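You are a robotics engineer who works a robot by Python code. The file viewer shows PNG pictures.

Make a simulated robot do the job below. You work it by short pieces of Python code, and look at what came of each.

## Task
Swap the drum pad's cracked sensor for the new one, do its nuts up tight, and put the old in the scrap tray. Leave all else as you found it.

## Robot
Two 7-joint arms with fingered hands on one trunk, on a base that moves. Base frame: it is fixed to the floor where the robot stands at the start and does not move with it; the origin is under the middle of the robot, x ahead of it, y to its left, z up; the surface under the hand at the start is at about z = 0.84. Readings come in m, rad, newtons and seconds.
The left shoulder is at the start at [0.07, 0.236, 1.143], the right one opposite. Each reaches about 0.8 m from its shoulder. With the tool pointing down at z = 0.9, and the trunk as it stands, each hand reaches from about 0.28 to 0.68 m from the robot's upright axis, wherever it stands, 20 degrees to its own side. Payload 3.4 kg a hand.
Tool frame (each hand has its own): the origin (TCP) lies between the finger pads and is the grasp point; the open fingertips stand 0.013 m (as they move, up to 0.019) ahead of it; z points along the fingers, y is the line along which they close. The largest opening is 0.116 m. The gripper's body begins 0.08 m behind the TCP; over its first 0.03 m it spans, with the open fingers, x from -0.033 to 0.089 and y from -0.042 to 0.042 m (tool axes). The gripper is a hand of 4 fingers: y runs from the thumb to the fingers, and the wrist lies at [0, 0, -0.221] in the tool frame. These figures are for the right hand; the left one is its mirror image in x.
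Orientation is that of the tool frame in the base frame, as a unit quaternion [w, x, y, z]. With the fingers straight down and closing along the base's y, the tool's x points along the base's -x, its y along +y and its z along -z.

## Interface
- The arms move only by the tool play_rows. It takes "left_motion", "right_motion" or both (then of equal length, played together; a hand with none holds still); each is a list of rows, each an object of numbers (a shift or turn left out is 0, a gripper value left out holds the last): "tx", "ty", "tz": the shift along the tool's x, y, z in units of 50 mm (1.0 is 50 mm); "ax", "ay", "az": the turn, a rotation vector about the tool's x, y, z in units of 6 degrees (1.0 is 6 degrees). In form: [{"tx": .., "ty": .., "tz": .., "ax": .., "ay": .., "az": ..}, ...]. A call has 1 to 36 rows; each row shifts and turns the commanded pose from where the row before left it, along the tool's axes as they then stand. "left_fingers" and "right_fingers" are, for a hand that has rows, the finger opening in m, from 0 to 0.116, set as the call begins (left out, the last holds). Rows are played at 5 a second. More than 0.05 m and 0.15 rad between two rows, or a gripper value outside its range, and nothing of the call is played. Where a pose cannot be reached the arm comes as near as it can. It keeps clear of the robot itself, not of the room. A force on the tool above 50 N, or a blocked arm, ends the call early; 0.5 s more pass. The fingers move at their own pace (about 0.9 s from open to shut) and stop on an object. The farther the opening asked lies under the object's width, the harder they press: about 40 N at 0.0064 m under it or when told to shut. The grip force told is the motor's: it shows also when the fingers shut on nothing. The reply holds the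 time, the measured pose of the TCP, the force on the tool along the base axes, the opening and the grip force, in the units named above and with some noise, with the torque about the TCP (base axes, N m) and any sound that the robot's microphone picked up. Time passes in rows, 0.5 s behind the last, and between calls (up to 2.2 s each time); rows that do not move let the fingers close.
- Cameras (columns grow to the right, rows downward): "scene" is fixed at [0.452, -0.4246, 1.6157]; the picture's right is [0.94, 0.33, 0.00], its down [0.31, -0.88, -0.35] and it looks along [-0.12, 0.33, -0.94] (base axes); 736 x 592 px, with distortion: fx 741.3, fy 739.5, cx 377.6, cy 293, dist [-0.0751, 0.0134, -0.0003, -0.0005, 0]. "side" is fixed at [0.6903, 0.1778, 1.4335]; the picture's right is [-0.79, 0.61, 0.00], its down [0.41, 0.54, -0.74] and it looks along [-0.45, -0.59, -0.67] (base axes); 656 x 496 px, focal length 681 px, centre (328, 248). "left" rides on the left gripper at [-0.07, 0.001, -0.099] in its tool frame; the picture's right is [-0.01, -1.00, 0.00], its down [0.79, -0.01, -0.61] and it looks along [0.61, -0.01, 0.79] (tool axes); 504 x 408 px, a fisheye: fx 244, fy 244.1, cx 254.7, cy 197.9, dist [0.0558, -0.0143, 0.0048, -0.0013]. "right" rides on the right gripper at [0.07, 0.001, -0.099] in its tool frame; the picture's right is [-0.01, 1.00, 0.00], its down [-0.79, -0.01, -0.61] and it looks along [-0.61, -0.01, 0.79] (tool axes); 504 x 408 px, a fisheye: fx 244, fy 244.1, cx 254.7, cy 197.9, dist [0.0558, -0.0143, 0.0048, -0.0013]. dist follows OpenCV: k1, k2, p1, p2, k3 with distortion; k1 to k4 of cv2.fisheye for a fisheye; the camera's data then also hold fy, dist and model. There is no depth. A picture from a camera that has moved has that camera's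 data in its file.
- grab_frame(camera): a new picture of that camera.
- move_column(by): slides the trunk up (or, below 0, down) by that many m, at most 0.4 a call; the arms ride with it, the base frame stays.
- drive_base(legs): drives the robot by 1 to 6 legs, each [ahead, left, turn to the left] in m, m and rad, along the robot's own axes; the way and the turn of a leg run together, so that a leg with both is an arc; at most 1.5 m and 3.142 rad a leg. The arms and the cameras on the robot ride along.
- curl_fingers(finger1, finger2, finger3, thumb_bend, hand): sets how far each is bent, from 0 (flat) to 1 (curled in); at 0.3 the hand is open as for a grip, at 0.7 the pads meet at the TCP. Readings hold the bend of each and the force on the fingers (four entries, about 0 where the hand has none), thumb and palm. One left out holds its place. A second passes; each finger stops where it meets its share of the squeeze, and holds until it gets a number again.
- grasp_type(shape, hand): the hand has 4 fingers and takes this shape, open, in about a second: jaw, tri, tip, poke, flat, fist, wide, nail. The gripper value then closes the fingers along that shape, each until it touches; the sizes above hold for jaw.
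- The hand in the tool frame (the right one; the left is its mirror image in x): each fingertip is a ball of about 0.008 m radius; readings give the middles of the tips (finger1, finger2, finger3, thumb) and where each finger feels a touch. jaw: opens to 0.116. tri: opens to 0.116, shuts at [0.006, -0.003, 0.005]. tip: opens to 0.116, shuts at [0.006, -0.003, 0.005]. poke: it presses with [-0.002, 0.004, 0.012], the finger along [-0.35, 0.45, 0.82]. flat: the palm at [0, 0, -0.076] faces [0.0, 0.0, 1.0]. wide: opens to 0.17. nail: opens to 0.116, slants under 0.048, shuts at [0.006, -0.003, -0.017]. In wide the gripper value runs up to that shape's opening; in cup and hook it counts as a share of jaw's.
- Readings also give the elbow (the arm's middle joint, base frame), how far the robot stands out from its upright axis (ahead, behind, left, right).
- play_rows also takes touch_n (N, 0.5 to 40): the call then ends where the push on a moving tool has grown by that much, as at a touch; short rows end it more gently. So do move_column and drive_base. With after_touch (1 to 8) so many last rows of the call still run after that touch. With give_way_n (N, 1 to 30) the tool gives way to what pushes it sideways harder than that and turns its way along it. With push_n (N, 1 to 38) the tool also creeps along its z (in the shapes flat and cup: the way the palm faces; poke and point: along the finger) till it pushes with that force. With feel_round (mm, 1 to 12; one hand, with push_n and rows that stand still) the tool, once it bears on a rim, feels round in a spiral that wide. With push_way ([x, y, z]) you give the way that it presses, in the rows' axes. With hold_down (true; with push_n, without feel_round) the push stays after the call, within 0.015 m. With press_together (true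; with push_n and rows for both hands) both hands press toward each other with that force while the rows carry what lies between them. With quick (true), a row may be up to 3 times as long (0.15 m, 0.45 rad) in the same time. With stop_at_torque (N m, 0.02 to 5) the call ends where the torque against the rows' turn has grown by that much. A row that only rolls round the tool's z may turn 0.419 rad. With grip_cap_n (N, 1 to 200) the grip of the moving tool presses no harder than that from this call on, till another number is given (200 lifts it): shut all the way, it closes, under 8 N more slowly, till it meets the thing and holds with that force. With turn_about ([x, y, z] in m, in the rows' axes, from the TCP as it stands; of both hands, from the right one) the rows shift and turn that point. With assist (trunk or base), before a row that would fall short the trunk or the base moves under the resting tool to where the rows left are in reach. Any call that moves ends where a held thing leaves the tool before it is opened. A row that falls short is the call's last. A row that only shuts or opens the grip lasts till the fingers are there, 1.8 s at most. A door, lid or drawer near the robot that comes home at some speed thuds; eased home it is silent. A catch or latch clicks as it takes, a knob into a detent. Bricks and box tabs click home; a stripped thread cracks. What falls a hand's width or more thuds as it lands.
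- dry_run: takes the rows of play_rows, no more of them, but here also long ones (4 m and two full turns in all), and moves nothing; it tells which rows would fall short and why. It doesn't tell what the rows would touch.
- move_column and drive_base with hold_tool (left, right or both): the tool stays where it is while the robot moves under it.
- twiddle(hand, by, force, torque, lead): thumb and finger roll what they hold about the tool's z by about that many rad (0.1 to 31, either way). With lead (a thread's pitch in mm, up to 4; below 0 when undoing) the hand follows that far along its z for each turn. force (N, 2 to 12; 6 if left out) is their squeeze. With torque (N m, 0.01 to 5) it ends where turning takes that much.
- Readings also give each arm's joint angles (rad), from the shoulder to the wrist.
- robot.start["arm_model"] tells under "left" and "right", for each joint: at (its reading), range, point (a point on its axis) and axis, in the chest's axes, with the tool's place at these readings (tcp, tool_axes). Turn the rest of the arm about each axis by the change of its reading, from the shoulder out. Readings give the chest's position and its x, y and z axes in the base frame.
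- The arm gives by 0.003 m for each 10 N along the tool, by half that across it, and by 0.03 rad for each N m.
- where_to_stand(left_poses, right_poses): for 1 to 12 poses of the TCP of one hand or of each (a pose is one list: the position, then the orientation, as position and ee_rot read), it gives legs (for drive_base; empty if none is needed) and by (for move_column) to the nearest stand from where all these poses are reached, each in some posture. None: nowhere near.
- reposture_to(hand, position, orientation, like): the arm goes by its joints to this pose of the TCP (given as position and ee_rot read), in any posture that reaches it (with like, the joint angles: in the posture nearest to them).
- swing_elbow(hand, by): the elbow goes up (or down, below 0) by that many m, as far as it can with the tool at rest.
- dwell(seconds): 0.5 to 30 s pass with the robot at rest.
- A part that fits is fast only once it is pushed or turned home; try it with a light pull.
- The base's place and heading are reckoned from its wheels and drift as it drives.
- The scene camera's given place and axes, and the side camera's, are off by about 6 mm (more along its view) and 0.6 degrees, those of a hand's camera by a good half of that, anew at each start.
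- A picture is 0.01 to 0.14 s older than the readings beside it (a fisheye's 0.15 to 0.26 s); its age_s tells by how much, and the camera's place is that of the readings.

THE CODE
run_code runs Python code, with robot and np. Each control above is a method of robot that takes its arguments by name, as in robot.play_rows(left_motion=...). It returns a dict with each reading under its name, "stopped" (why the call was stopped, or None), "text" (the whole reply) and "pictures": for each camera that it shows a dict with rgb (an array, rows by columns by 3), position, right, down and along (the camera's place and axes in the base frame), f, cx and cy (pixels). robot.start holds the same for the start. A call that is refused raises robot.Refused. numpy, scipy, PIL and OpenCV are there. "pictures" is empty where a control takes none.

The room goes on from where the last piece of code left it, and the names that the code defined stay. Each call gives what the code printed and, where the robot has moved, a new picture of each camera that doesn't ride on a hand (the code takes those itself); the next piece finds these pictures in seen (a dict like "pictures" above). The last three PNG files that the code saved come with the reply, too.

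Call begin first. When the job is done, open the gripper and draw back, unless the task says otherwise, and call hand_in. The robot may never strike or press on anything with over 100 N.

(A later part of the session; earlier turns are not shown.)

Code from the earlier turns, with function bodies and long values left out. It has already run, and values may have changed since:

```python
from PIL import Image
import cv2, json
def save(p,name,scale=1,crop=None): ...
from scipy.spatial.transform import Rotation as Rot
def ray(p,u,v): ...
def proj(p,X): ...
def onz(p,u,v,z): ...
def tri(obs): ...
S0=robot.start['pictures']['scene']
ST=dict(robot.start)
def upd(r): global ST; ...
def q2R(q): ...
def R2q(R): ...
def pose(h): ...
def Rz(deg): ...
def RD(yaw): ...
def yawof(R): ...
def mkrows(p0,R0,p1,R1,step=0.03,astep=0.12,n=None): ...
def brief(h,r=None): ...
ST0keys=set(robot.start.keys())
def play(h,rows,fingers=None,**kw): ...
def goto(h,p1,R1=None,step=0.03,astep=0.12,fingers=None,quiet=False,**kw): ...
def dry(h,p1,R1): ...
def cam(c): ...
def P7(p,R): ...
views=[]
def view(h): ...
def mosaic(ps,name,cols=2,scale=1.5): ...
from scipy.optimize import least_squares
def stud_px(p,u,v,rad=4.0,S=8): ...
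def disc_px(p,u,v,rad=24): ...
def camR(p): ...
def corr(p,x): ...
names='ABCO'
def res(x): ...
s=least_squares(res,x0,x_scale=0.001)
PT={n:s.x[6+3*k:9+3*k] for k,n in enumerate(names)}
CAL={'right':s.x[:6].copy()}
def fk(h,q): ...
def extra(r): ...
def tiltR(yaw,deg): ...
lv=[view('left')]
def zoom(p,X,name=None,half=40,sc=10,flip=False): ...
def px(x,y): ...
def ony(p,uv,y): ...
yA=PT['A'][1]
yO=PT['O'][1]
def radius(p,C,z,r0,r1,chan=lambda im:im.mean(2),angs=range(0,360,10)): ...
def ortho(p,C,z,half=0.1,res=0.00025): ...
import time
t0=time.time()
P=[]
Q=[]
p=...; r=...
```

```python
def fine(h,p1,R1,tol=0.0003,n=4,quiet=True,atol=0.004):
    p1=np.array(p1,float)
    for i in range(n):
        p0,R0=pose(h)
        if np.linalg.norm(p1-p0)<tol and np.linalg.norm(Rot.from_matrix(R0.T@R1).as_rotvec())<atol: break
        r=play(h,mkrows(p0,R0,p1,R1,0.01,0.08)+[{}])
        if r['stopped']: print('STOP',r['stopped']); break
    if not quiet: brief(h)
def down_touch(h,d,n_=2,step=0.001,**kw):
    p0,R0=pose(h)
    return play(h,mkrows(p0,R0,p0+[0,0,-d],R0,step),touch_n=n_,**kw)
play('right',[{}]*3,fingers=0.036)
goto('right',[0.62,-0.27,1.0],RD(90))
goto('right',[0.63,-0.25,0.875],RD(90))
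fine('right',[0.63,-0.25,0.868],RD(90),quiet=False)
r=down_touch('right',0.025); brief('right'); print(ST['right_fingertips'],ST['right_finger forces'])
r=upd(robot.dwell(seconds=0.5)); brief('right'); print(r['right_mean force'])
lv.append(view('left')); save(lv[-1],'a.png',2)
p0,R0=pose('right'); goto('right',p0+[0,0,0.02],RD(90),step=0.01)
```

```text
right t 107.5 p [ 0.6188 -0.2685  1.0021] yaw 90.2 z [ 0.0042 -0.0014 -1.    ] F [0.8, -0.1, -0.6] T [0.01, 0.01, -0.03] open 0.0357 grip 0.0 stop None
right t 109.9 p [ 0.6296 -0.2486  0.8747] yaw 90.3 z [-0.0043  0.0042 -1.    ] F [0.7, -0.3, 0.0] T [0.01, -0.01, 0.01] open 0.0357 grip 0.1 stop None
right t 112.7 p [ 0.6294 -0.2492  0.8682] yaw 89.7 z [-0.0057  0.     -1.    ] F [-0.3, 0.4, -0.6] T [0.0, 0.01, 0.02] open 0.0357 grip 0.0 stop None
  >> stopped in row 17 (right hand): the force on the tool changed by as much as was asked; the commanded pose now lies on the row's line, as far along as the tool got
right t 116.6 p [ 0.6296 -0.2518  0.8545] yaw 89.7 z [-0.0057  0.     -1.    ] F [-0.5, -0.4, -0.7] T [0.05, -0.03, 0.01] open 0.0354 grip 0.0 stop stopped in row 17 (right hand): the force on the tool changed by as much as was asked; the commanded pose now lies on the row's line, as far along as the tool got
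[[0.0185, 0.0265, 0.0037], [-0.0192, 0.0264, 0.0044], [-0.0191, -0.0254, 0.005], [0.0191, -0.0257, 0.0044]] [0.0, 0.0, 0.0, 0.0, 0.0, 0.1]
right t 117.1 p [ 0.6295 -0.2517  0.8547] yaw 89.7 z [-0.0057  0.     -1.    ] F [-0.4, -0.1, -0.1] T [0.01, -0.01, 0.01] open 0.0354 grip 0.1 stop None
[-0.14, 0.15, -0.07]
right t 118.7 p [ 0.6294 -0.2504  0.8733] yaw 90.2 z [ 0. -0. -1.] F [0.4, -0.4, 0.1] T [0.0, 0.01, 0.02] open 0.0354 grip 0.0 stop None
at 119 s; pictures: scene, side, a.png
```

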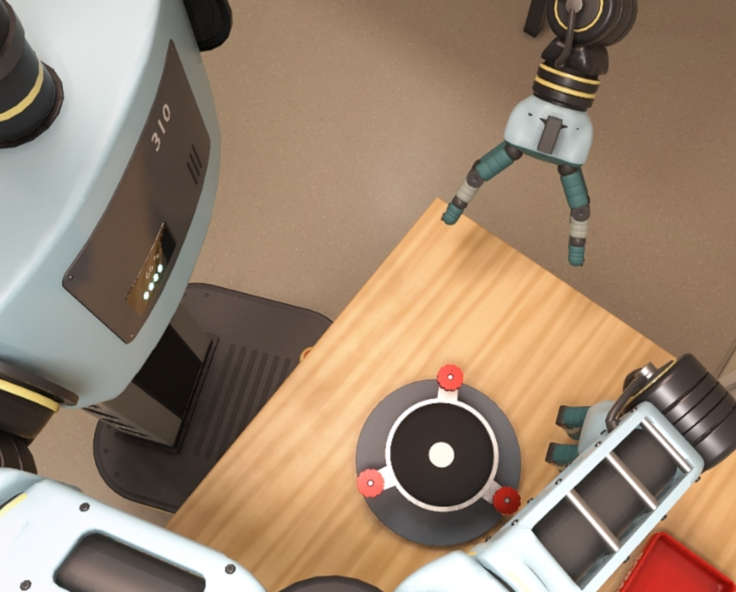

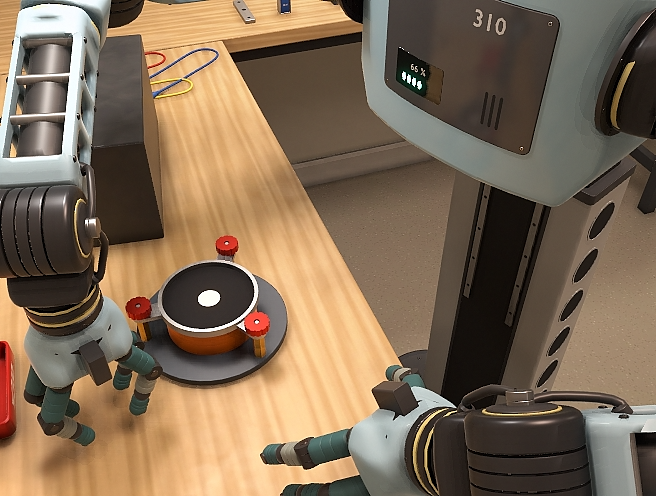

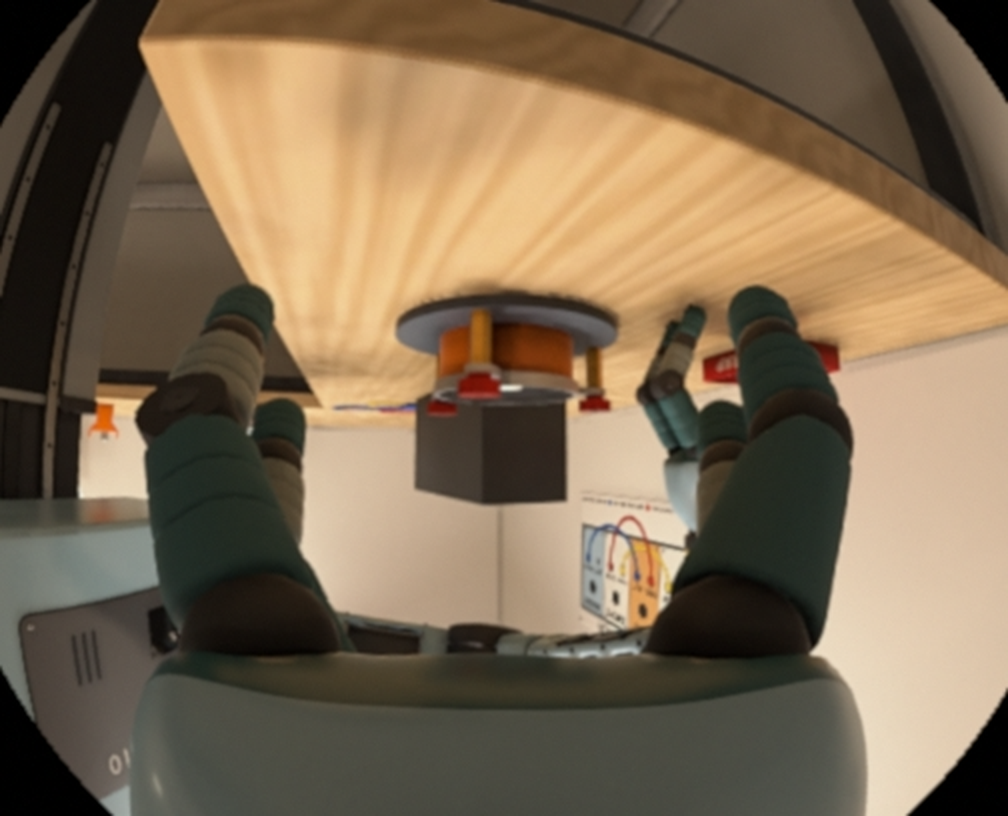

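```python
O=PT['O'].copy()
def nutyaw(n):
    d=O[:2]-PT[n][:2]   # tool x toward centre ; tool x = -(cos yaw, sin yaw)
    return (np.degrees(np.arctan2(-d[1],-d[0])))%360
print({n:nutyaw(n) for n in 'ABC'})
PIN=np.array([0.019,0,0.005])
def tcp_for(pt,R): return np.array(pt)-R@PIN
def pinch(h='right'):
    p,R=pose(h); return p+R@PIN
goto('right',[0.60,-0.29,0.97],RD(90))
yA=nutyaw('A')
tgt=np.r_[PT['A'][:2],0.94]
goto('right',tcp_for(tgt+[0,0,0.02],RD(yA)),RD(yA))
print(ST['right_joint angles'])
for i in range(4):
    p0,R0=pose('right'); play('right',mkrows(p0,R0,tcp_for(tgt,RD(yA)),RD(yA),0.01)+[{}]); print('corr',(pinch()-tgt)*1000,Rot.from_matrix(pose('right')[1]@RD(yA).T).as_rotvec())
for d in [4,4,-4,-4,-4,4]:
    play('right',[{'tz':d/50/2}]*2+[{}]); print('dz',d,(pinch()-tgt)*1000,Rot.from_matrix(pose('right')[1]@RD(yA).T).as_rotvec())
for a in [30,-60,60,-60,30]:
    n=int(abs(a)/10); play('right',[{'az':a/6/n}]*n+[{}],turn_about=list(PIN)); print('rot',a,(pinch()-tgt)*1000,yawof(pose('right')[1]),ST['time_s'])
```

```text
{'A': np.float64(101.98792961961374), 'B': np.float64(341.98580482208206), 'C': np.float64(222.01199024726526)}
right t 120.1 p [ 0.6015 -0.2911  0.9717] yaw 90.2 z [ 0.0014  0.0014 -1.    ] F [-0.2, -0.4, 0.4] T [-0.01, 0.0, -0.03] open 0.0354 grip 0.0 stop None
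right t 121.9 p [ 0.4613 -0.2088  0.9642] yaw 101.9 z [ 0.0034 -0.0053 -1.    ] F [-0.2, -0.2, 0.8] T [0.02, -0.02, -0.02] open 0.0354 grip 0.0 stop None
[2.049, 0.291, -1.888, 1.897, -1.182, 1.285, 1.353]
corr [ 0.1497 -0.1102  0.3466] [ 0.0028  0.0003 -0.001 ]
corr [ 0.2497 -0.2102  0.1466] [ 0.0028  0.0003 -0.001 ]
corr [-0.9503  0.3898 -0.9534] [ 0.0028  0.0003 -0.001 ]
corr [ 0.9752  0.0601 -0.0226] [-0.0044  0.001   0.0005]
dz 4 [ 0.0093  0.2307 -4.1635] [-0.0069 -0.0021 -0.0038]
dz 4 [ 0.5093 -0.2693 -8.3635] [-0.0069 -0.0021 -0.0038]
dz -4 [ 0.2603 -1.1445 -2.917 ] [-0.0041 -0.0018 -0.001 ]
dz -4 [-0.0756  1.1353  1.631 ] [-0.0072  0.0007 -0.0023]
dz -4 [1.3244 0.1353 3.831 ] [-0.0072  0.0007 -0.0023]
dz 4 [-0.246  -0.1522  0.5069] [-0.0056 -0.0006 -0.001 ]
Traceback (most recent call last):
  File "code20", line 21, in <module>
    n=int(abs(a)/10); play('right',[{'az':a/6/n}]*n+[{}],turn_about=list(PIN)); print('rot',a,(pinch()-tgt)*1000,yawof(pose('right')[1]),ST['time_s'])
                      ~~~~^^^^^^^^^^^^^^^^^^^^^^^^^^^^^^^^^^^^^^^^^^^^^^^^^^^^
  File "code3", line 40, in play
    r=upd(robot.play_rows(**a,**kw)); extra(r); return r
          ~~~~~~~~~~~~~~~^^^^^^^^^^
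Refused: row 1 steps farther than a row can; nothing moved
at 130 s; pictures: scene, side
```

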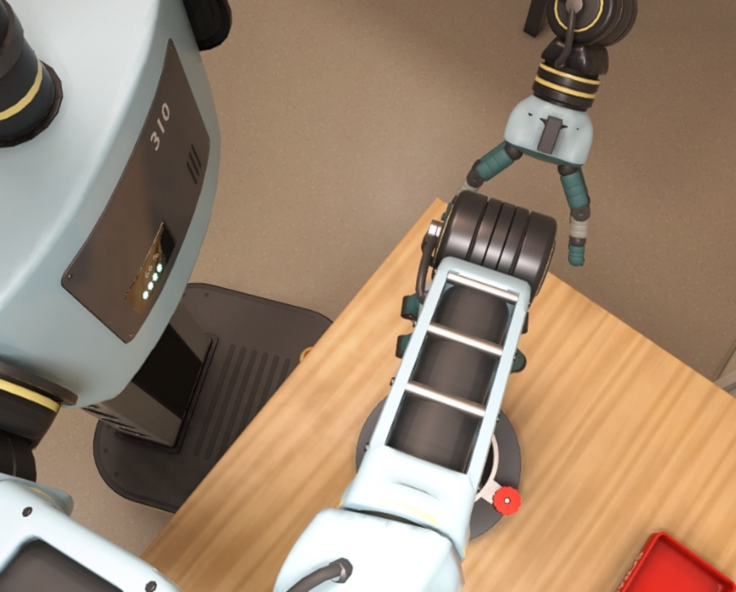

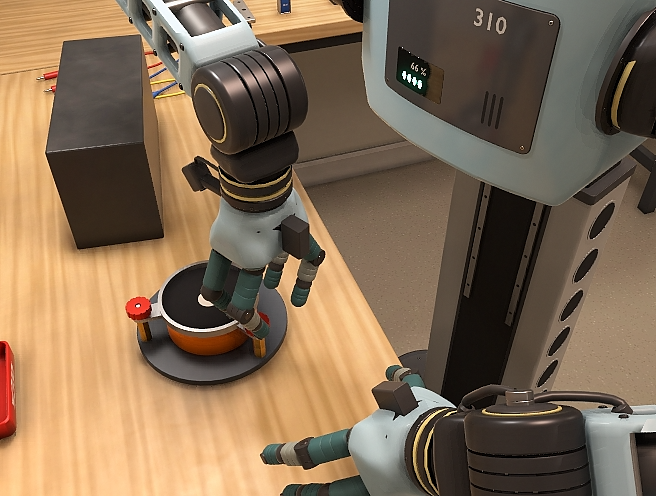

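```python
for a in [30,-60,60,-60,30]:
    n=int(np.ceil(abs(a)/8)); play('right',[{'az':a/6/n}]*n+[{}],turn_about=[float(x) for x in PIN]); print('rot',a,(pinch()-tgt)*1000,yawof(pose('right')[1]),ST['time_s'])
play('right',[{}]*3,fingers=0.002)
print(ST['right_fingertips'])
def finep(pt,R,pin=None,tol=0.0005,n=4,h='right',step=0.01):
    pin=PIN if pin is None else pin
    pt=np.array(pt,float)
    for i in range(n):
        p0,R0=pose(h)
        if np.linalg.norm(p0+R0@pin-pt)<tol and np.linalg.norm(Rot.from_matrix(R0.T@R).as_rotvec())<0.012: break
        gain=1.0 if i==0 else 0.7
        p1=pt-R@pin
        r=play(h,mkrows(p0,R0,p0+gain*(p1-p0),R,step,0.1)+[{}])
        if r['stopped']: print('STOP',r['stopped']); break
    p0,R0=pose(h); return (p0+R0@pin-pt)*1000
print(finep(np.r_[PT['A'][:2],0.918],RD(yA)))
r=down_touch('right',0.016,1.5); brief('right'); print(pinch(),ST['right_fingertips'])
v=view('right'); l=view('left'); print(ST['right_mean force'],ST['right_finger forces'],pinch())
save(v,'a.png',2); zoom(l,PT['A'],'b.png',50,8,True)
p0,R0=pose('right'); goto('right',p0+[0,0,0.012],R0,step=0.006)
```

```text
rot 30 [1.4895 0.0377 0.7678] 72.18076035601018 130.8
rot -60 [ 1.3214 -0.1068  0.7809] 132.35363093076924 133.1
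rot 60 [ 0.7985 -0.6101  0.4839] 71.8609459328412 135.2
rot -60 [ 0.5112 -1.3807  0.3806] 132.3542781827204 137.6
rot 30 [ 0.6152  0.0561 -0.4748] 102.17826813464771 139.4
[[0.0178, 0.0052, 0.0038], [-0.0191, 0.0039, 0.0049], [-0.0193, -0.0044, 0.0043], [0.0195, -0.003, 0.0033]]
[ 0.3245 -0.1007  1.0704]
  >> stopped in row 11 (right hand): the force on the tool changed by as much as was asked; the commanded pose now lies on the row's line, as far along as the tool got
right t 147.4 p [ 0.4635 -0.2104  0.9155] yaw 102.2 z [ 0. -0. -1.] F [0.2, -0.2, 2.6] T [0.0, 0.05, -0.03] open 0.0002 grip 39.9 stop stopped in row 11 (right hand): the force on the tool changed by as much as was asked; the commanded pose now lies on the row's line, as far along as the tool got
[ 0.4675 -0.229   0.9105] [[0.0178, 0.0052, 0.0038], [-0.0191, 0.0039, 0.0049], [-0.0193, -0.0044, 0.0043], [0.0195, -0.003, 0.0033]]
[-0.25, 0.32, 1.44] [0.0, 0.1, 0.0, 0.1, 0.0, 0.0] [ 0.4675 -0.2291  0.9105]
right t 149.4 p [ 0.4629 -0.2108  0.927 ] yaw 102.2 z [-0.0016  0.0013 -1.    ] F [0.0, -0.5, -0.3] T [-0.01, 0.0, 0.01] open 0.0002 grip 40.0 stop None
at 149 s; pictures: scene, side, a.png, b.png
```

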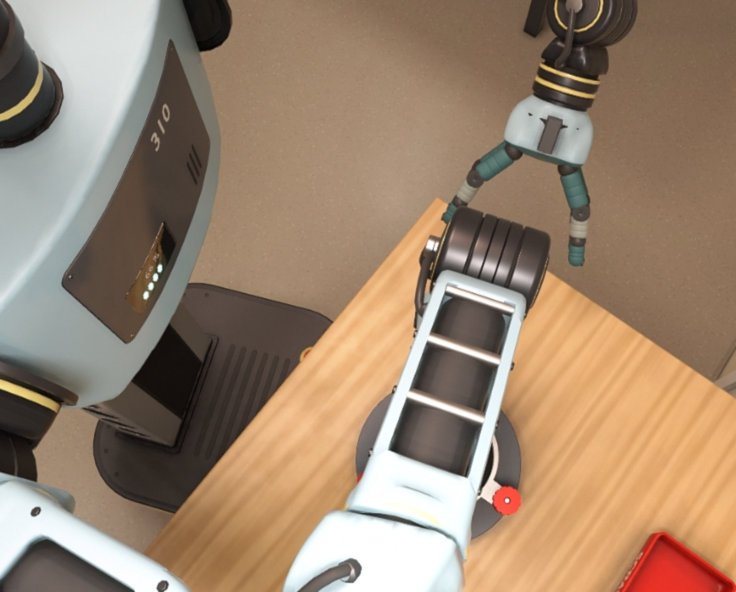

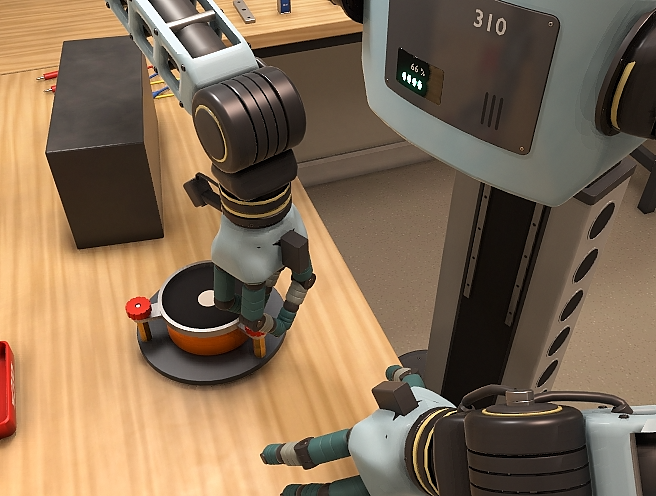

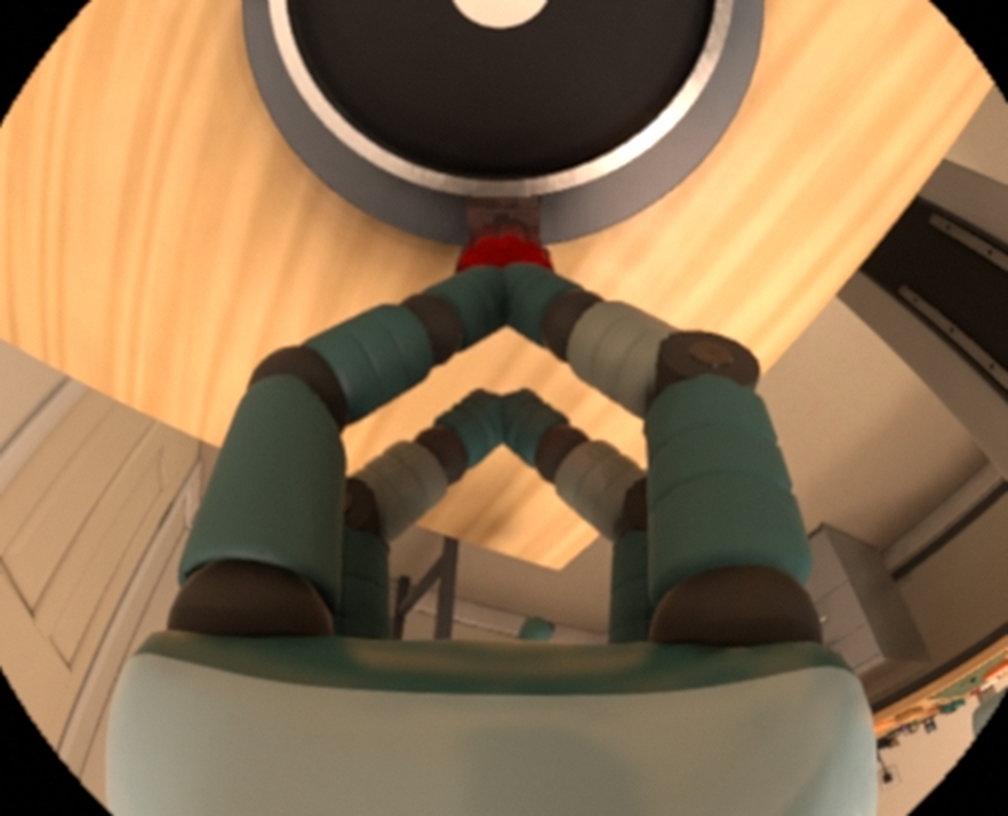

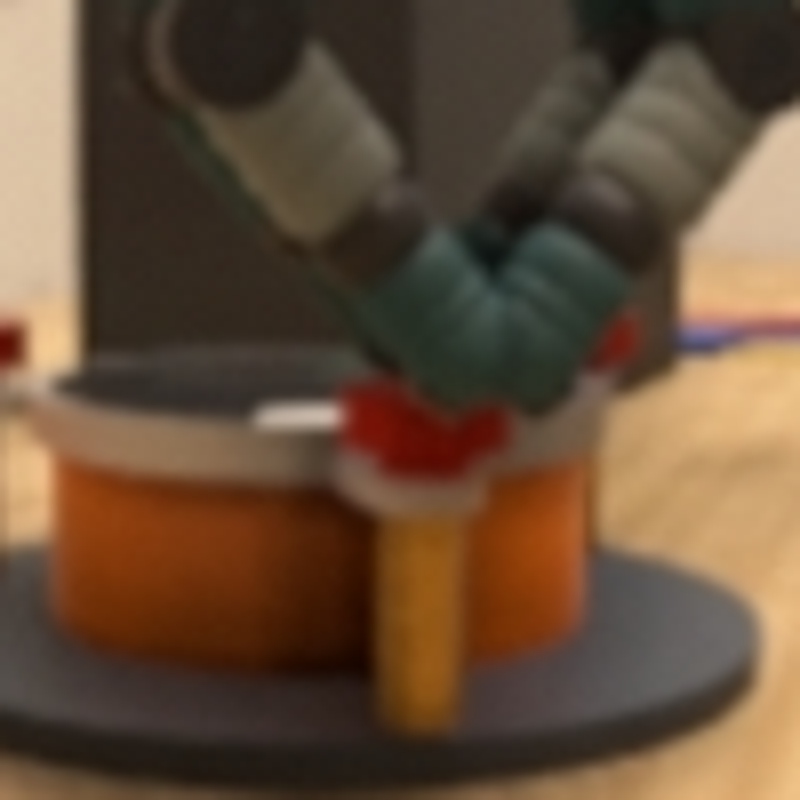

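```python
def res2(x): return np.r_[res(x),((x[8]+x[11]+x[14])/3-0.902)/0.0005]
s=least_squares(res2,s.x,x_scale=0.001)
CAL['right']=s.x[:6].copy(); PT={n:s.x[6+3*k:9+3*k].copy() for k,n in enumerate(names)}; print(CAL,PT)
PT0={k:v.copy() for k,v in PT.items()}
def cview(h='right'):
    p=view(h); q=corr(p,CAL[h]) if h in CAL else p; return q
play('right',[{}]*3,fingers=0.038)
R=RD(yA-20)
print(finep(np.r_[PT['A'][:2],0.915],R))
p0,R0=pose('right'); r=play('right',mkrows(p0,R0,tcp_for(np.r_[PT['A'][:2],0.899],R),R,0.003),touch_n=3)
print(finep(np.r_[PT['A'][:2],0.899],R))
v=cview(); print(proj(v,PT['A']),stud_px(v,*proj(v,PT['A'])), ST['right_fingertips'])
r=play('right',[{}]*6,fingers=0.018,grip_cap_n=10); brief('right'); print(r['text'][r['text'].find('right_position'):][:900])
v2=cview(); l=view('left')
mosaic([v,v2],'a.png'); zoom(l,PT['A'],'b.png',50,8,True)
```

```text
{'right': array([ 0.0027,  0.0025, -0.0008, -0.0012, -0.0024,  0.0043])} {'A': array([ 0.4665, -0.229 ,  0.9018]), 'B': array([ 0.5524, -0.3245,  0.902 ]), 'C': array([ 0.4268, -0.3512,  0.902 ]), 'O': array([ 0.4819, -0.3016,  0.8861])}
[ 0.0151 -0.2791  0.1892]
[ 0.9703 -0.8575  1.4852]
[248.1255 148.3228] (np.float64(252.10519068968188), np.float64(148.98946007267165)) [[0.0193, 0.0274, 0.0053], [-0.0185, 0.0267, 0.0048], [-0.0188, -0.027, 0.0051], [0.0181, -0.0268, 0.0034]]
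  >> right_touch: [[0.0167, 0.0131, 0.004], -, -, [0.0178, -0.0114, 0.0045]]
right t 160.2 p [ 0.4702 -0.2113  0.9054] yaw 81.6 z [ 0.0061  0.0052 -1.    ] F [0.8, -1.0, -0.4] T [0.0, -0.01, 0.05] open 0.0194 grip 9.9 stop None
right_position: [0.4702, -0.2113, 0.9054]
right_ee_rot: [0.004, -0.654, 0.757, 0.0]
right_force: [0.8, -1.0, -0.4]
right_mean force: [0.13, -0.55, 0.14]
right_torque: [0.0, -0.01, 0.05]
right_opening: 0.0194
right_grasp_force: 9.9
right_shape: tip
right_bend: [0.62, 0.72, 0.72, 0.63]
right_finger forces: [9.1, 0.0, 0.0, 0.1, 9.6, 0.1]
right_fingertips: [[0.0188, 0.0196, 0.0039], [-0.019, 0.0073, -0.0003], [-0.0191, -0.0066, -0.0001], [0.0189, -0.0171, 0.0039]]
right_touch: [[0.0167, 0.0131, 0.004], -, -, [0.0178, -0.0114, 0.0045]]
right_joint angles: [1.979, 0.255, -2.007, 1.89, -1.278, 1.152, 1.717]
right_elbow: [0.4377, -0.4944, 1.2411]
right joints allow a turn about the tool's z of: [1.92, -4.712]
trunk travel left (down, up): [-0.652, 0.288]
robot x, y, heading: [0.0902, -0.2423, 0.085]
stands out: [0.481, 0.263, 0.554, 0.341]
chest position: [0.0947, -0.2413, 1.1458]
chest axes: [[
at 161 s; pictures: scene, side, a.png, b.png
```

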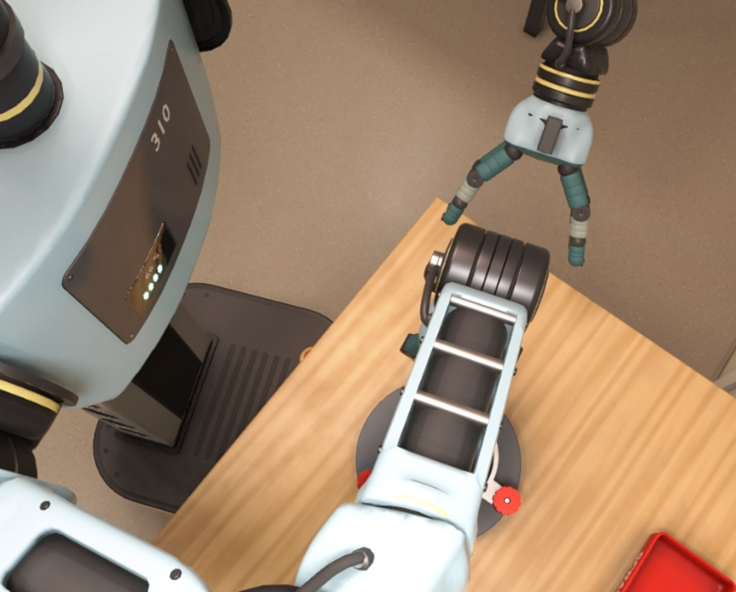

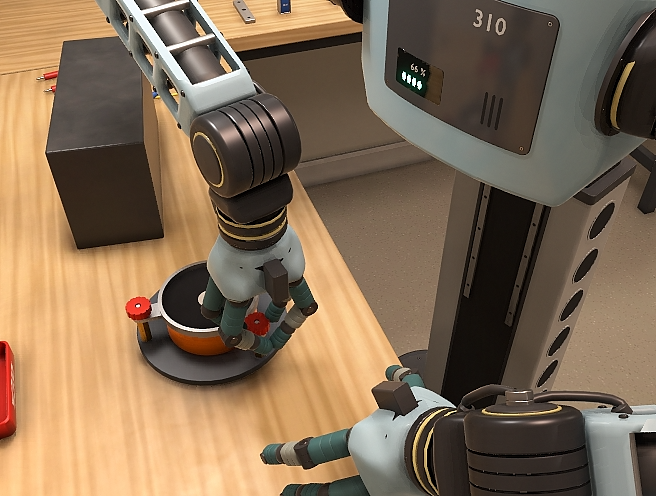

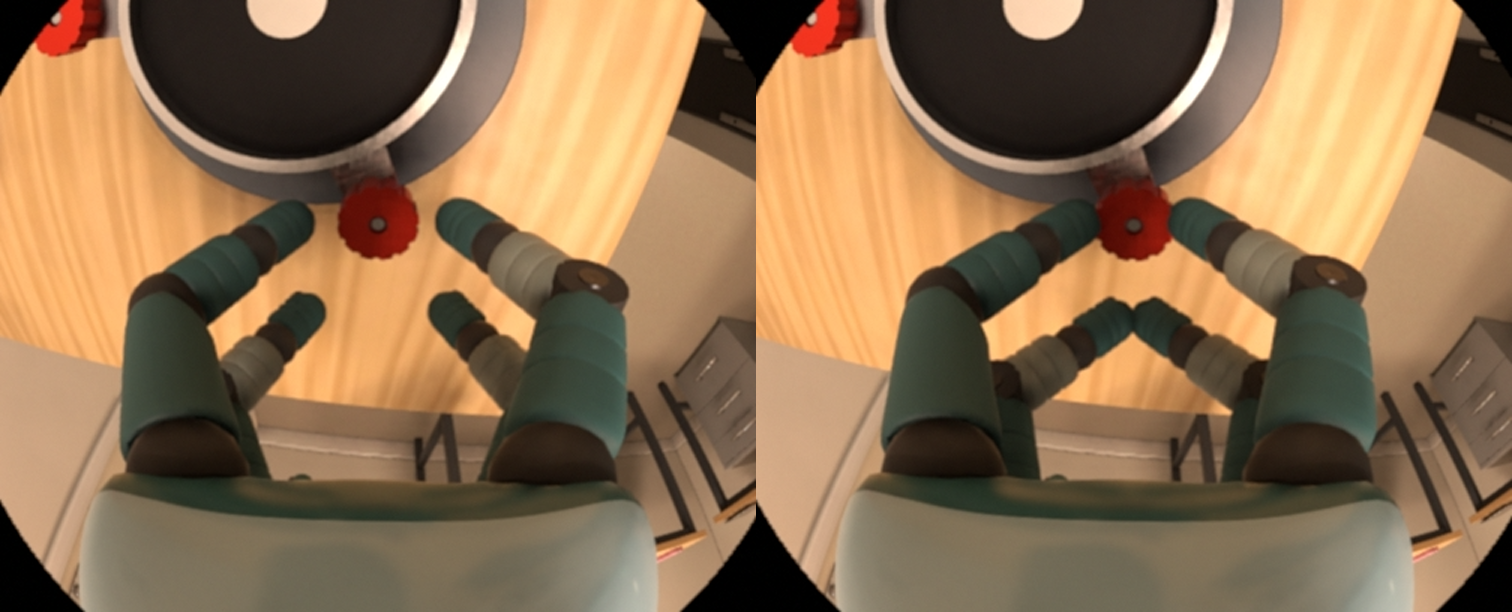

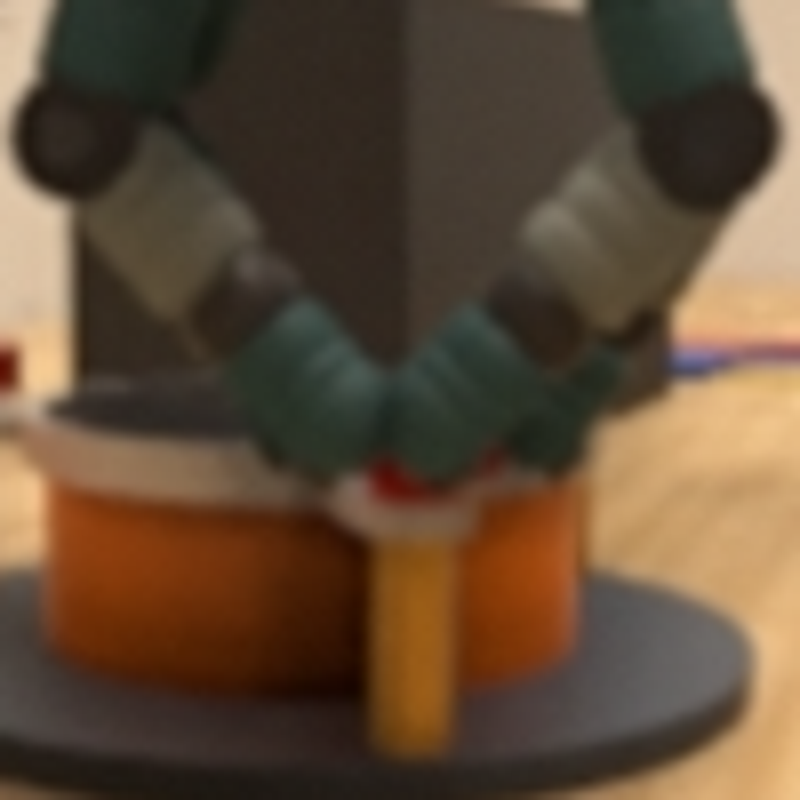

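```python
def intool(v,X): return v['tool'][1].T@(np.array(X)-v['tool'][0])
X=onz(v,*stud_px(v,*proj(v,PT['A'])),0.902); print(X,intool(v,X))
NP={'A':X.copy()}
play('right',[{}]*3,fingers=0.036)
print(finep(np.r_[X[:2],0.8980],R))
v=cview(); X=onz(v,*stud_px(v,*proj(v,X)),0.902); print(X,intool(v,X))
def tq(pin=None,h='right'):
    pin=PIN if pin is None else pin
    p,R=pose(h); r=R@pin; return ST[h+'_torque'][2]-np.cross(r,ST[h+'_force'])[2]
def gs(r,h='right'):
    print('  tips',r[h+'_fingertips'],'touch',r.get(h+'_touch'),'ff',r[h+'_finger forces'])
r=play('right',[{}]*6,fingers=0.016,grip_cap_n=30); brief('right'); gs(r)
def extra(r):
    for l in r['text'].split('\n'):
        k=l.split(':')[0]
        if k not in ST0keys and 'joints allow' not in l and 'mean force' not in l and '_touch' not in k: print('  >>',l)
va=cview(); sa=cam('scene')
for i in range(8):
    r=play('right',[{'az':-2.0/6}],turn_about=[float(x) for x in PIN]); print(i,'yaw %.1f tq %.3f'%(yawof(pose('right')[1]),tq()),ST['right_force'],ST['right_opening'],ST['right_grasp_force'])
    if abs(tq())>0.7: break
gs(r)
vb=cview(); sb=cam('scene')
Image.fromarray(np.hstack([ortho(va,X,0.903,0.04,0.00012),ortho(vb,X,0.903,0.04,0.00012)])).save('a.png')
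print(stud_px(sa,507,500.5),stud_px(sb,507,500.5),stud_px(S0,507,500.5))
```

```text
[ 0.4647 -0.2285  0.902 ] [0.018  0.0029 0.0035]
[-0.3309  0.1751  1.068 ]
[ 0.4656 -0.2288  0.902 ] [ 0.0194 -0.0015  0.0021]
  >> right_touch: [[0.0173, 0.0127, 0.0044], -, -, [0.0199, -0.0133, 0.0042]]
right t 167.5 p [ 0.4687 -0.2085  0.9017] yaw 82.3 z [-0.0024  0.0058 -1.    ] F [3.4, -0.9, 0.0] T [0.03, -0.01, 0.06] open 0.0196 grip 23.3 stop None
  tips [[0.0189, 0.017, 0.004], [-0.0191, 0.0056, 0.0], [-0.0192, -0.0049, -0.0008], [0.0177, -0.0179, 0.0039]] touch [[0.0173, 0.0127, 0.0044], None, None, [0.0199, -0.0133, 0.0042]] ff [20.5, 0.1, 0.0, 0.1, 24.2, 0.0]
0 yaw 84.2 tq -0.012 [3.3, -0.1, -0.7] 0.0196 23.3
1 yaw 86.1 tq -0.068 [3.0, -1.1, 0.0] 0.0196 23.1
2 yaw 88.2 tq -0.066 [2.9, -1.5, -0.7] 0.0196 23.6
3 yaw 90.2 tq 0.017 [2.8, -1.4, 0.0] 0.0196 22.3
4 yaw 92.3 tq -0.048 [2.6, -1.6, 0.1] 0.0195 22.3
5 yaw 94.1 tq 0.001 [3.8, -1.8, -0.1] 0.0196 22.7
6 yaw 96.2 tq -0.005 [2.5, -0.9, -0.6] 0.0196 23.6
7 yaw 98.3 tq -0.027 [2.1, -1.0, 0.3] 0.0196 23.0
  tips [[0.0189, 0.017, 0.004], [-0.0191, 0.0056, 0.0], [-0.0192, -0.0049, -0.0008], [0.0192, -0.0175, 0.0044]] touch [[0.0178, 0.0131, 0.0043], None, None, [0.019, -0.0124, 0.0046]] ff [21.4, 0.1, 0.0, 0.0, 23.4, 0.0]
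(np.float64(506.6064572228667), np.float64(500.10874352036757)) (np.float64(506.60946055180636), np.float64(500.11584213760165)) (np.float64(506.61662300820956), np.float64(500.07806459172383))
at 174 s; pictures: scene, side, a.png
```

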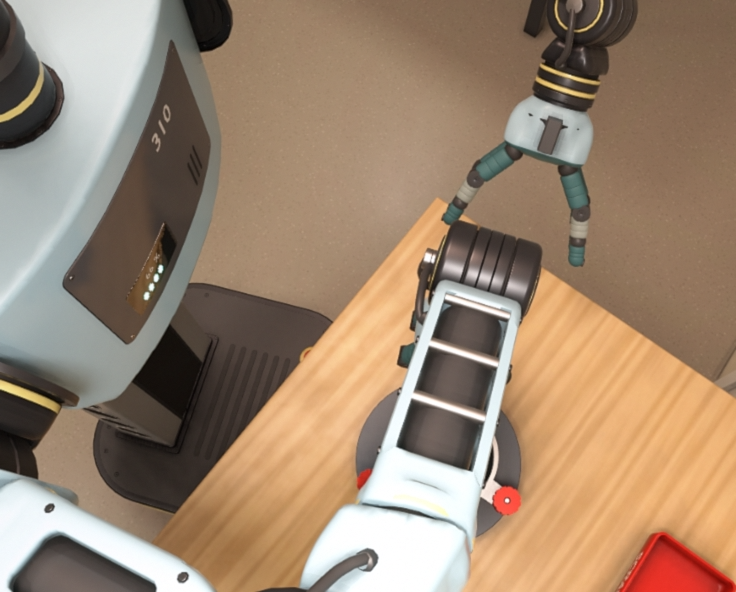

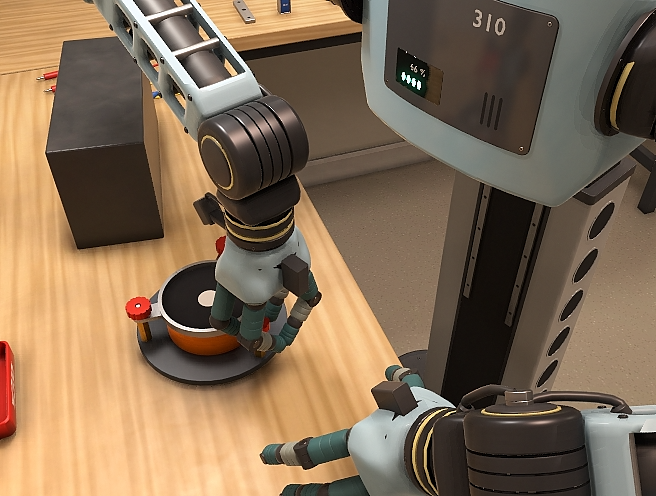

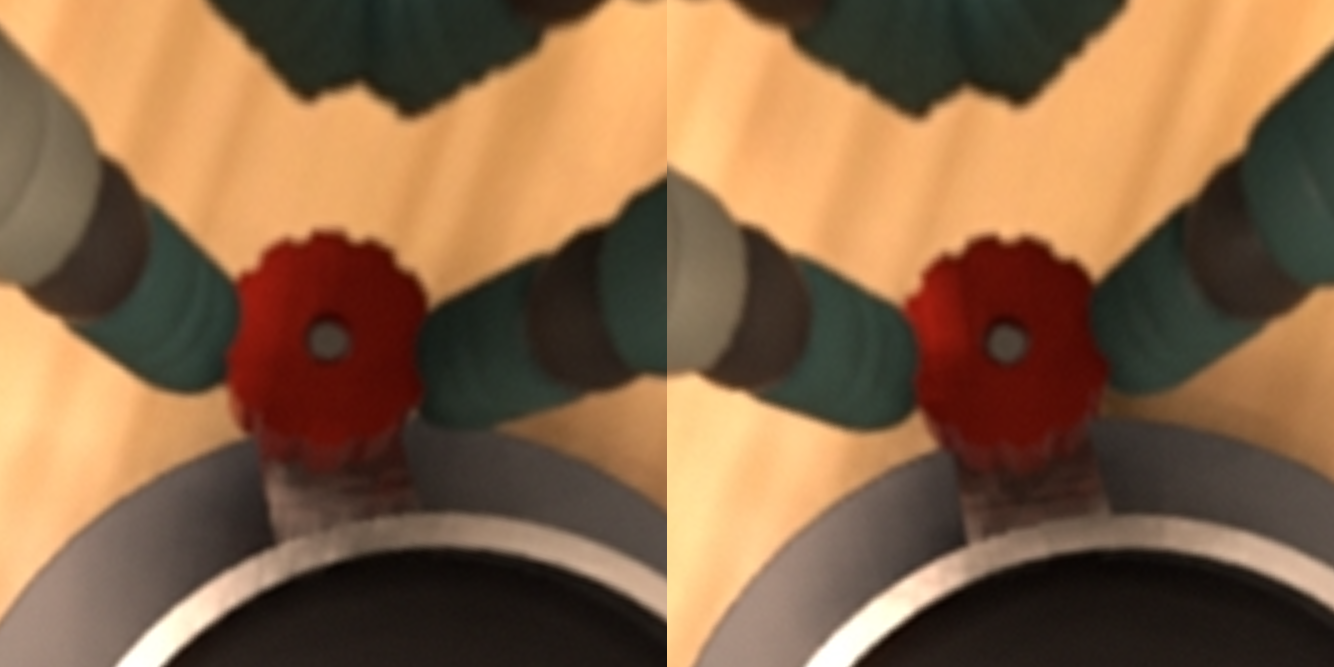

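```python
def FL(a): return [float(x) for x in a]
def ydiff(a,b): return (a-b+180)%360-180
def turn(deg,pin=None,pre=0,dz=0,fingers=None,rate=8,post=0,**kw):
    # deg>0: counter-clockwise from above (undo); dz up in m
    pin=PIN if pin is None else pin
    n=int(np.ceil(abs(deg)/rate))
    return play('right',[{}]*pre+[{'az':-deg/6/n,'tz':-dz/0.05/n}]*n+[{}]*post,fingers,turn_about=FL(pin),**kw)
def shift(d,fingers=None,n=1,post=0,h='right',**kw):
    p0,R0=pose(h); return play(h,mkrows(p0,R0,p0+np.array(d),R0,n=n)+[{}]*post,fingers,**kw)
def err(pt,pin=None):
    pin=PIN if pin is None else pin
    p,R=pose('right'); return (p+R@pin-np.array(pt))*1000
def lzoom(l,X,half=30,sc=8): return np.array(zoom(l,X,None,half,sc,True)[0])
NP['A']=np.array([0.4655,-0.2288,0.902])
turned={'A':16.}
turn(28-ydiff(yawof(pose('right')[1]),yA)); turned['A']+=32; brief('right')
ims=[]
for i in range(6):
    turn(-56,pre=2,fingers=0.034); e=err(np.r_[NP['A'][:2],0.898])
    if i%2==0: ims.append(lzoom(view('left'),NP['A']))
    r=turn(56,pre=3,fingers=0.016,grip_cap_n=10); turned['A']+=56
    print(i,e,'yaw %.1f tq %.3f'%(yawof(pose('right')[1]),tq()),ST['right_force'],ST['right_opening'],ST['right_grasp_force'],r.get('right_touch'))
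turn(-56,pre=2,fingers=0.034); ims.append(lzoom(view('left'),NP['A']))
Image.fromarray(np.hstack(ims)).save('a.png'); v=cview(); save(v,'b.png',4,(152,70,352,230)); print(turned,ST['time_s'])
```

```text
right t 175.0 p [ 0.4526 -0.2144  0.9029] yaw 129.8 z [-0.0018  0.0008 -1.    ] F [1.0, -0.7, 0.5] T [0.0, 0.01, -0.01] open 0.0201 grip 12.1 stop None
0 [-1.3298 -0.3535 -0.2457] yaw 129.9 tq 0.023 [0.0, -1.9, -1.1] 0.0201 9.9 [[0.0191, 0.0113, 0.0048], None, None, [0.0187, -0.0126, 0.0043]]
1 [-0.6086  2.7321 -1.2154] yaw 130.2 tq -0.010 [-0.5, -0.2, 0.6] 0.0198 9.5 [[0.0191, 0.0118, 0.0037], None, None, [0.0182, -0.0127, 0.0046]]
2 [-0.6218  1.0526  1.0239] yaw 129.8 tq -0.017 [0.4, 0.1, 1.3] 0.0202 4.7 [[0.02, 0.0122, 0.0039], None, None, [0.0198, -0.0136, 0.004]]
3 [-1.3709  0.6312 -1.5468] yaw 129.8 tq 0.001 [0.4, -1.4, 0.9] 0.0201 9.9 [[0.0182, 0.0125, 0.0042], None, None, [0.0196, -0.0145, 0.0035]]
4 [-0.924  -0.0178 -0.1759] yaw 129.8 tq -0.068 [1.3, -0.9, 1.0] 0.0187 9.7 [[0.0194, 0.0113, 0.0039], None, None, [0.019, -0.0125, 0.0035]]
5 [-2.5829  0.8472 -0.3925] yaw 129.9 tq -0.017 [1.9, -0.9, -1.0] 0.0194 10.4 [[0.0187, 0.0119, 0.0036], None, None, [0.0182, -0.0129, 0.0039]]
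{'A': 384.0} 218.4
at 218 s; pictures: scene, side, a.png, b.png
```

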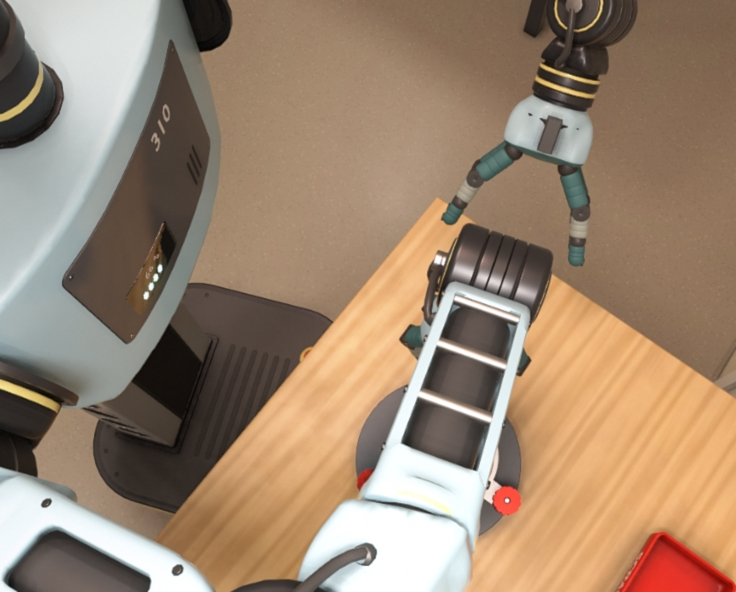

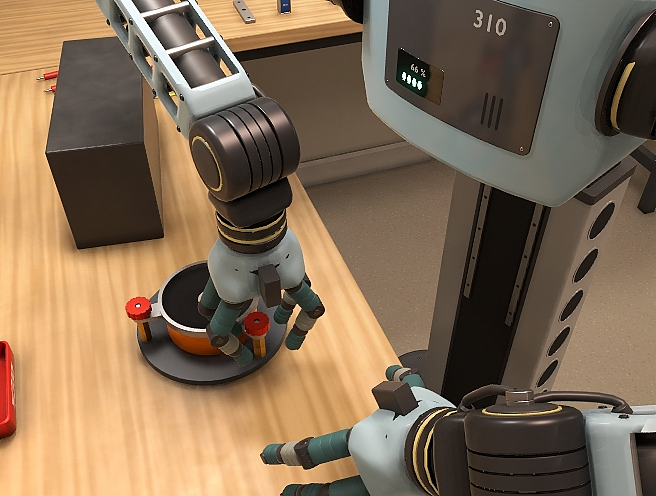

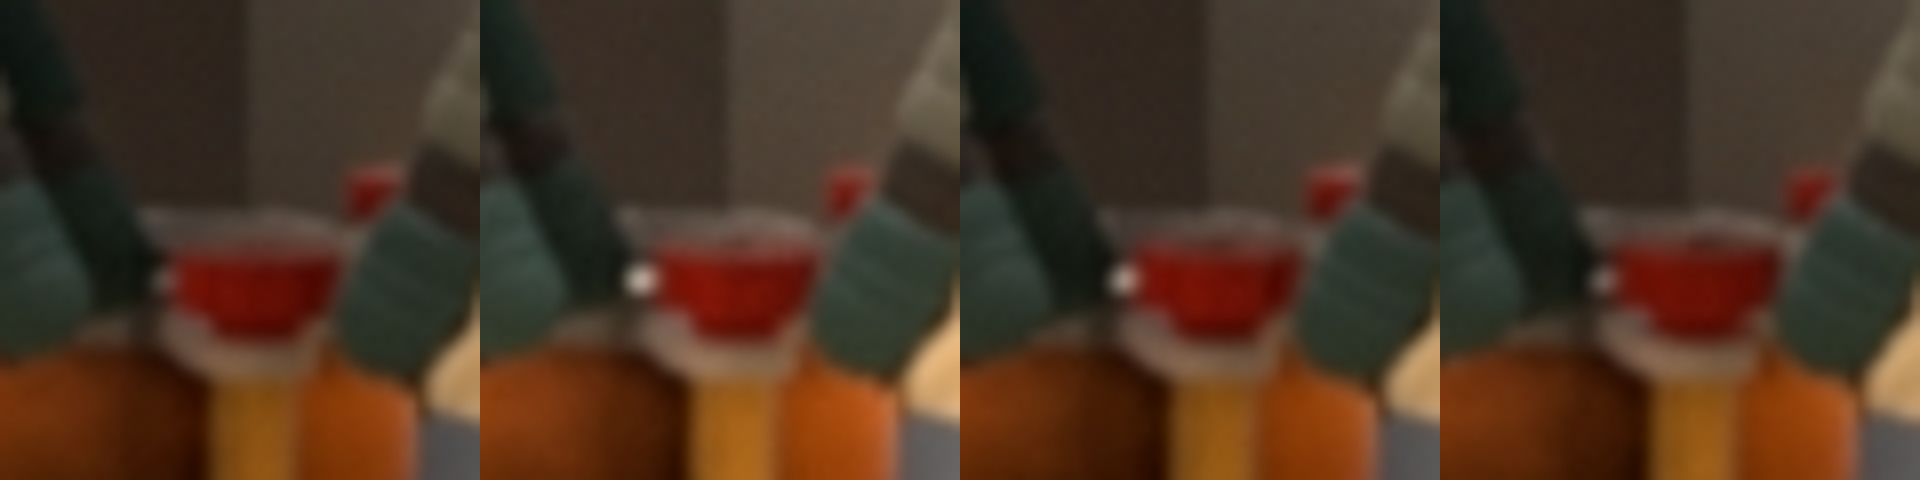

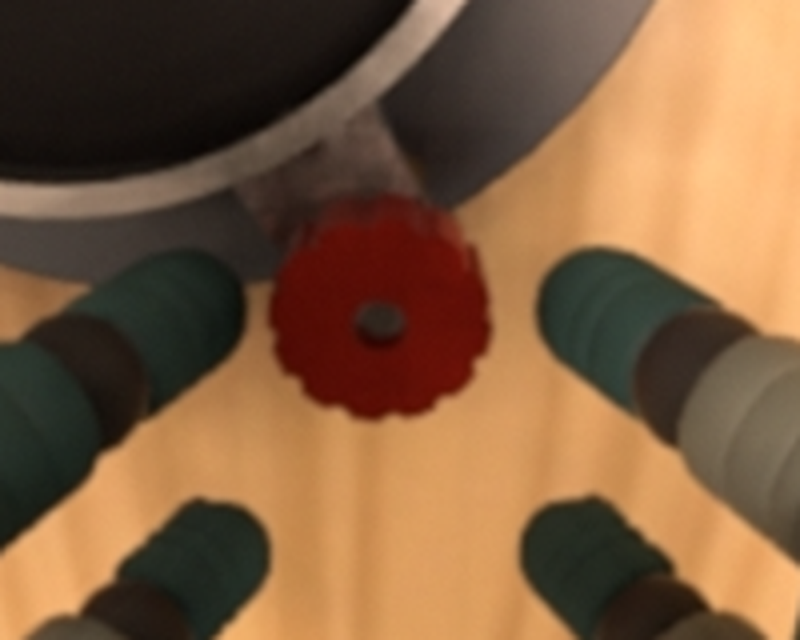

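```python
PITCH=0.001
def pulltest(d=0.005,n_=3):
    z0=pose('right')[0][2]
    r=robot.play_rows(right_motion=[{'tz':-0.001/0.05}]*int(d*1000)+[{}],touch_n=n_); upd(r)
    return r['stopped'] is None, (pose('right')[0][2]-z0)*1000, ST['right_force'][2], r
def backto(pt,yaw,pin,fingers=0.035):
    # open, then turn back about the pinch and correct the place
    p0,R0=pose('right'); d=ydiff(yaw,yawof(R0)); n=max(1,int(np.ceil(abs(d)/8)))
    e=np.array(pt)-(p0+R0@pin); 
    # tilt correction
    R1=RD(yaw); rv=Rot.from_matrix(R0.T@R1).as_rotvec(); rows=mkrows(p0+R0@pin,R0,p0+R0@pin+0.7*e,R1,n=n)
    return play('right',[{}]*2+rows,fingers,turn_about=FL(pin))
def undo(n,k,pin=None,yc=None,half=28,test=True):
    pin=PIN if pin is None else pin; yc=nutyaw(n) if yc is None else yc
    for i in range(k):
        tgt=np.r_[NP[n][:2],0.898+PITCH*turned[n]/360]
        backto(tgt,yc-half,pin); e=err(tgt,pin)
        if np.linalg.norm(e)>1.8: e=finep(tgt,RD(yc-half),pin,tol=0.0012,n=2)
        r=turn(2*half,pin,pre=3,fingers=0.016,grip_cap_n=10); turned[n]+=2*half
        t=tq(pin); o=ST['right_opening']; F=ST['right_force']; tc=r.get('right_touch')
        if r['stopped'] or ST['right_grasp_force']<2 or o<0.015: print('odd',r['stopped'],o,ST['right_grasp_force']); return None
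        free,dz,fz,r=pulltest() if test else (False,0,0,None)
        print(turned[n],'e',e.round(1),'tq %.2f'%t,F,o,'pull',free,'%.1f %.1f'%(dz,fz))
        if free: return True
    return False
fr=undo('A',8); print(fr,ST['time_s'])
v=cview(); save(v,'b.png',4,(152,70,352,230)); zoom(view('left'),NP['A'],'a.png',40,8,True)
```

```text
440.0 e [-0.9  0.1  0. ] tq -0.02 [1.4, -0.2, -0.1] 0.019 pull False 0.1 0.2
496.0 e [-0.6  0.3 -0.6] tq -0.05 [1.0, 0.1, -0.8] 0.0205 pull False 0.1 0.6
552.0 e [-0.4 -0.6  0.1] tq -0.08 [3.0, 0.5, 0.1] 0.0196 pull False 0.3 0.1
608.0 e [ 0.4 -0.9 -0.6] tq -0.06 [2.8, 3.4, -0.3] 0.0182 pull False 0.5 0.4
664.0 e [-0.5  0.1 -0.6] tq -0.03 [1.8, -0.7, 0.9] 0.0177 pull False 0.3 -0.1
720.0 e [-0.9 -0.4  0.2] tq -0.01 [0.8, 1.3, 0.4] 0.0175 pull False 0.1 -0.4
776.0 e [-0.5 -1.1 -0.9] tq -0.00 [3.4, 0.4, 0.2] 0.0193 pull False 0.5 0.1
832.0 e [-0.5 -0.7  1.5] tq -0.04 [2.1, -0.2, 0.9] 0.0192 pull False 0.4 -0.4
False 279.3
at 280 s; pictures: scene, side, b.png, a.png
```

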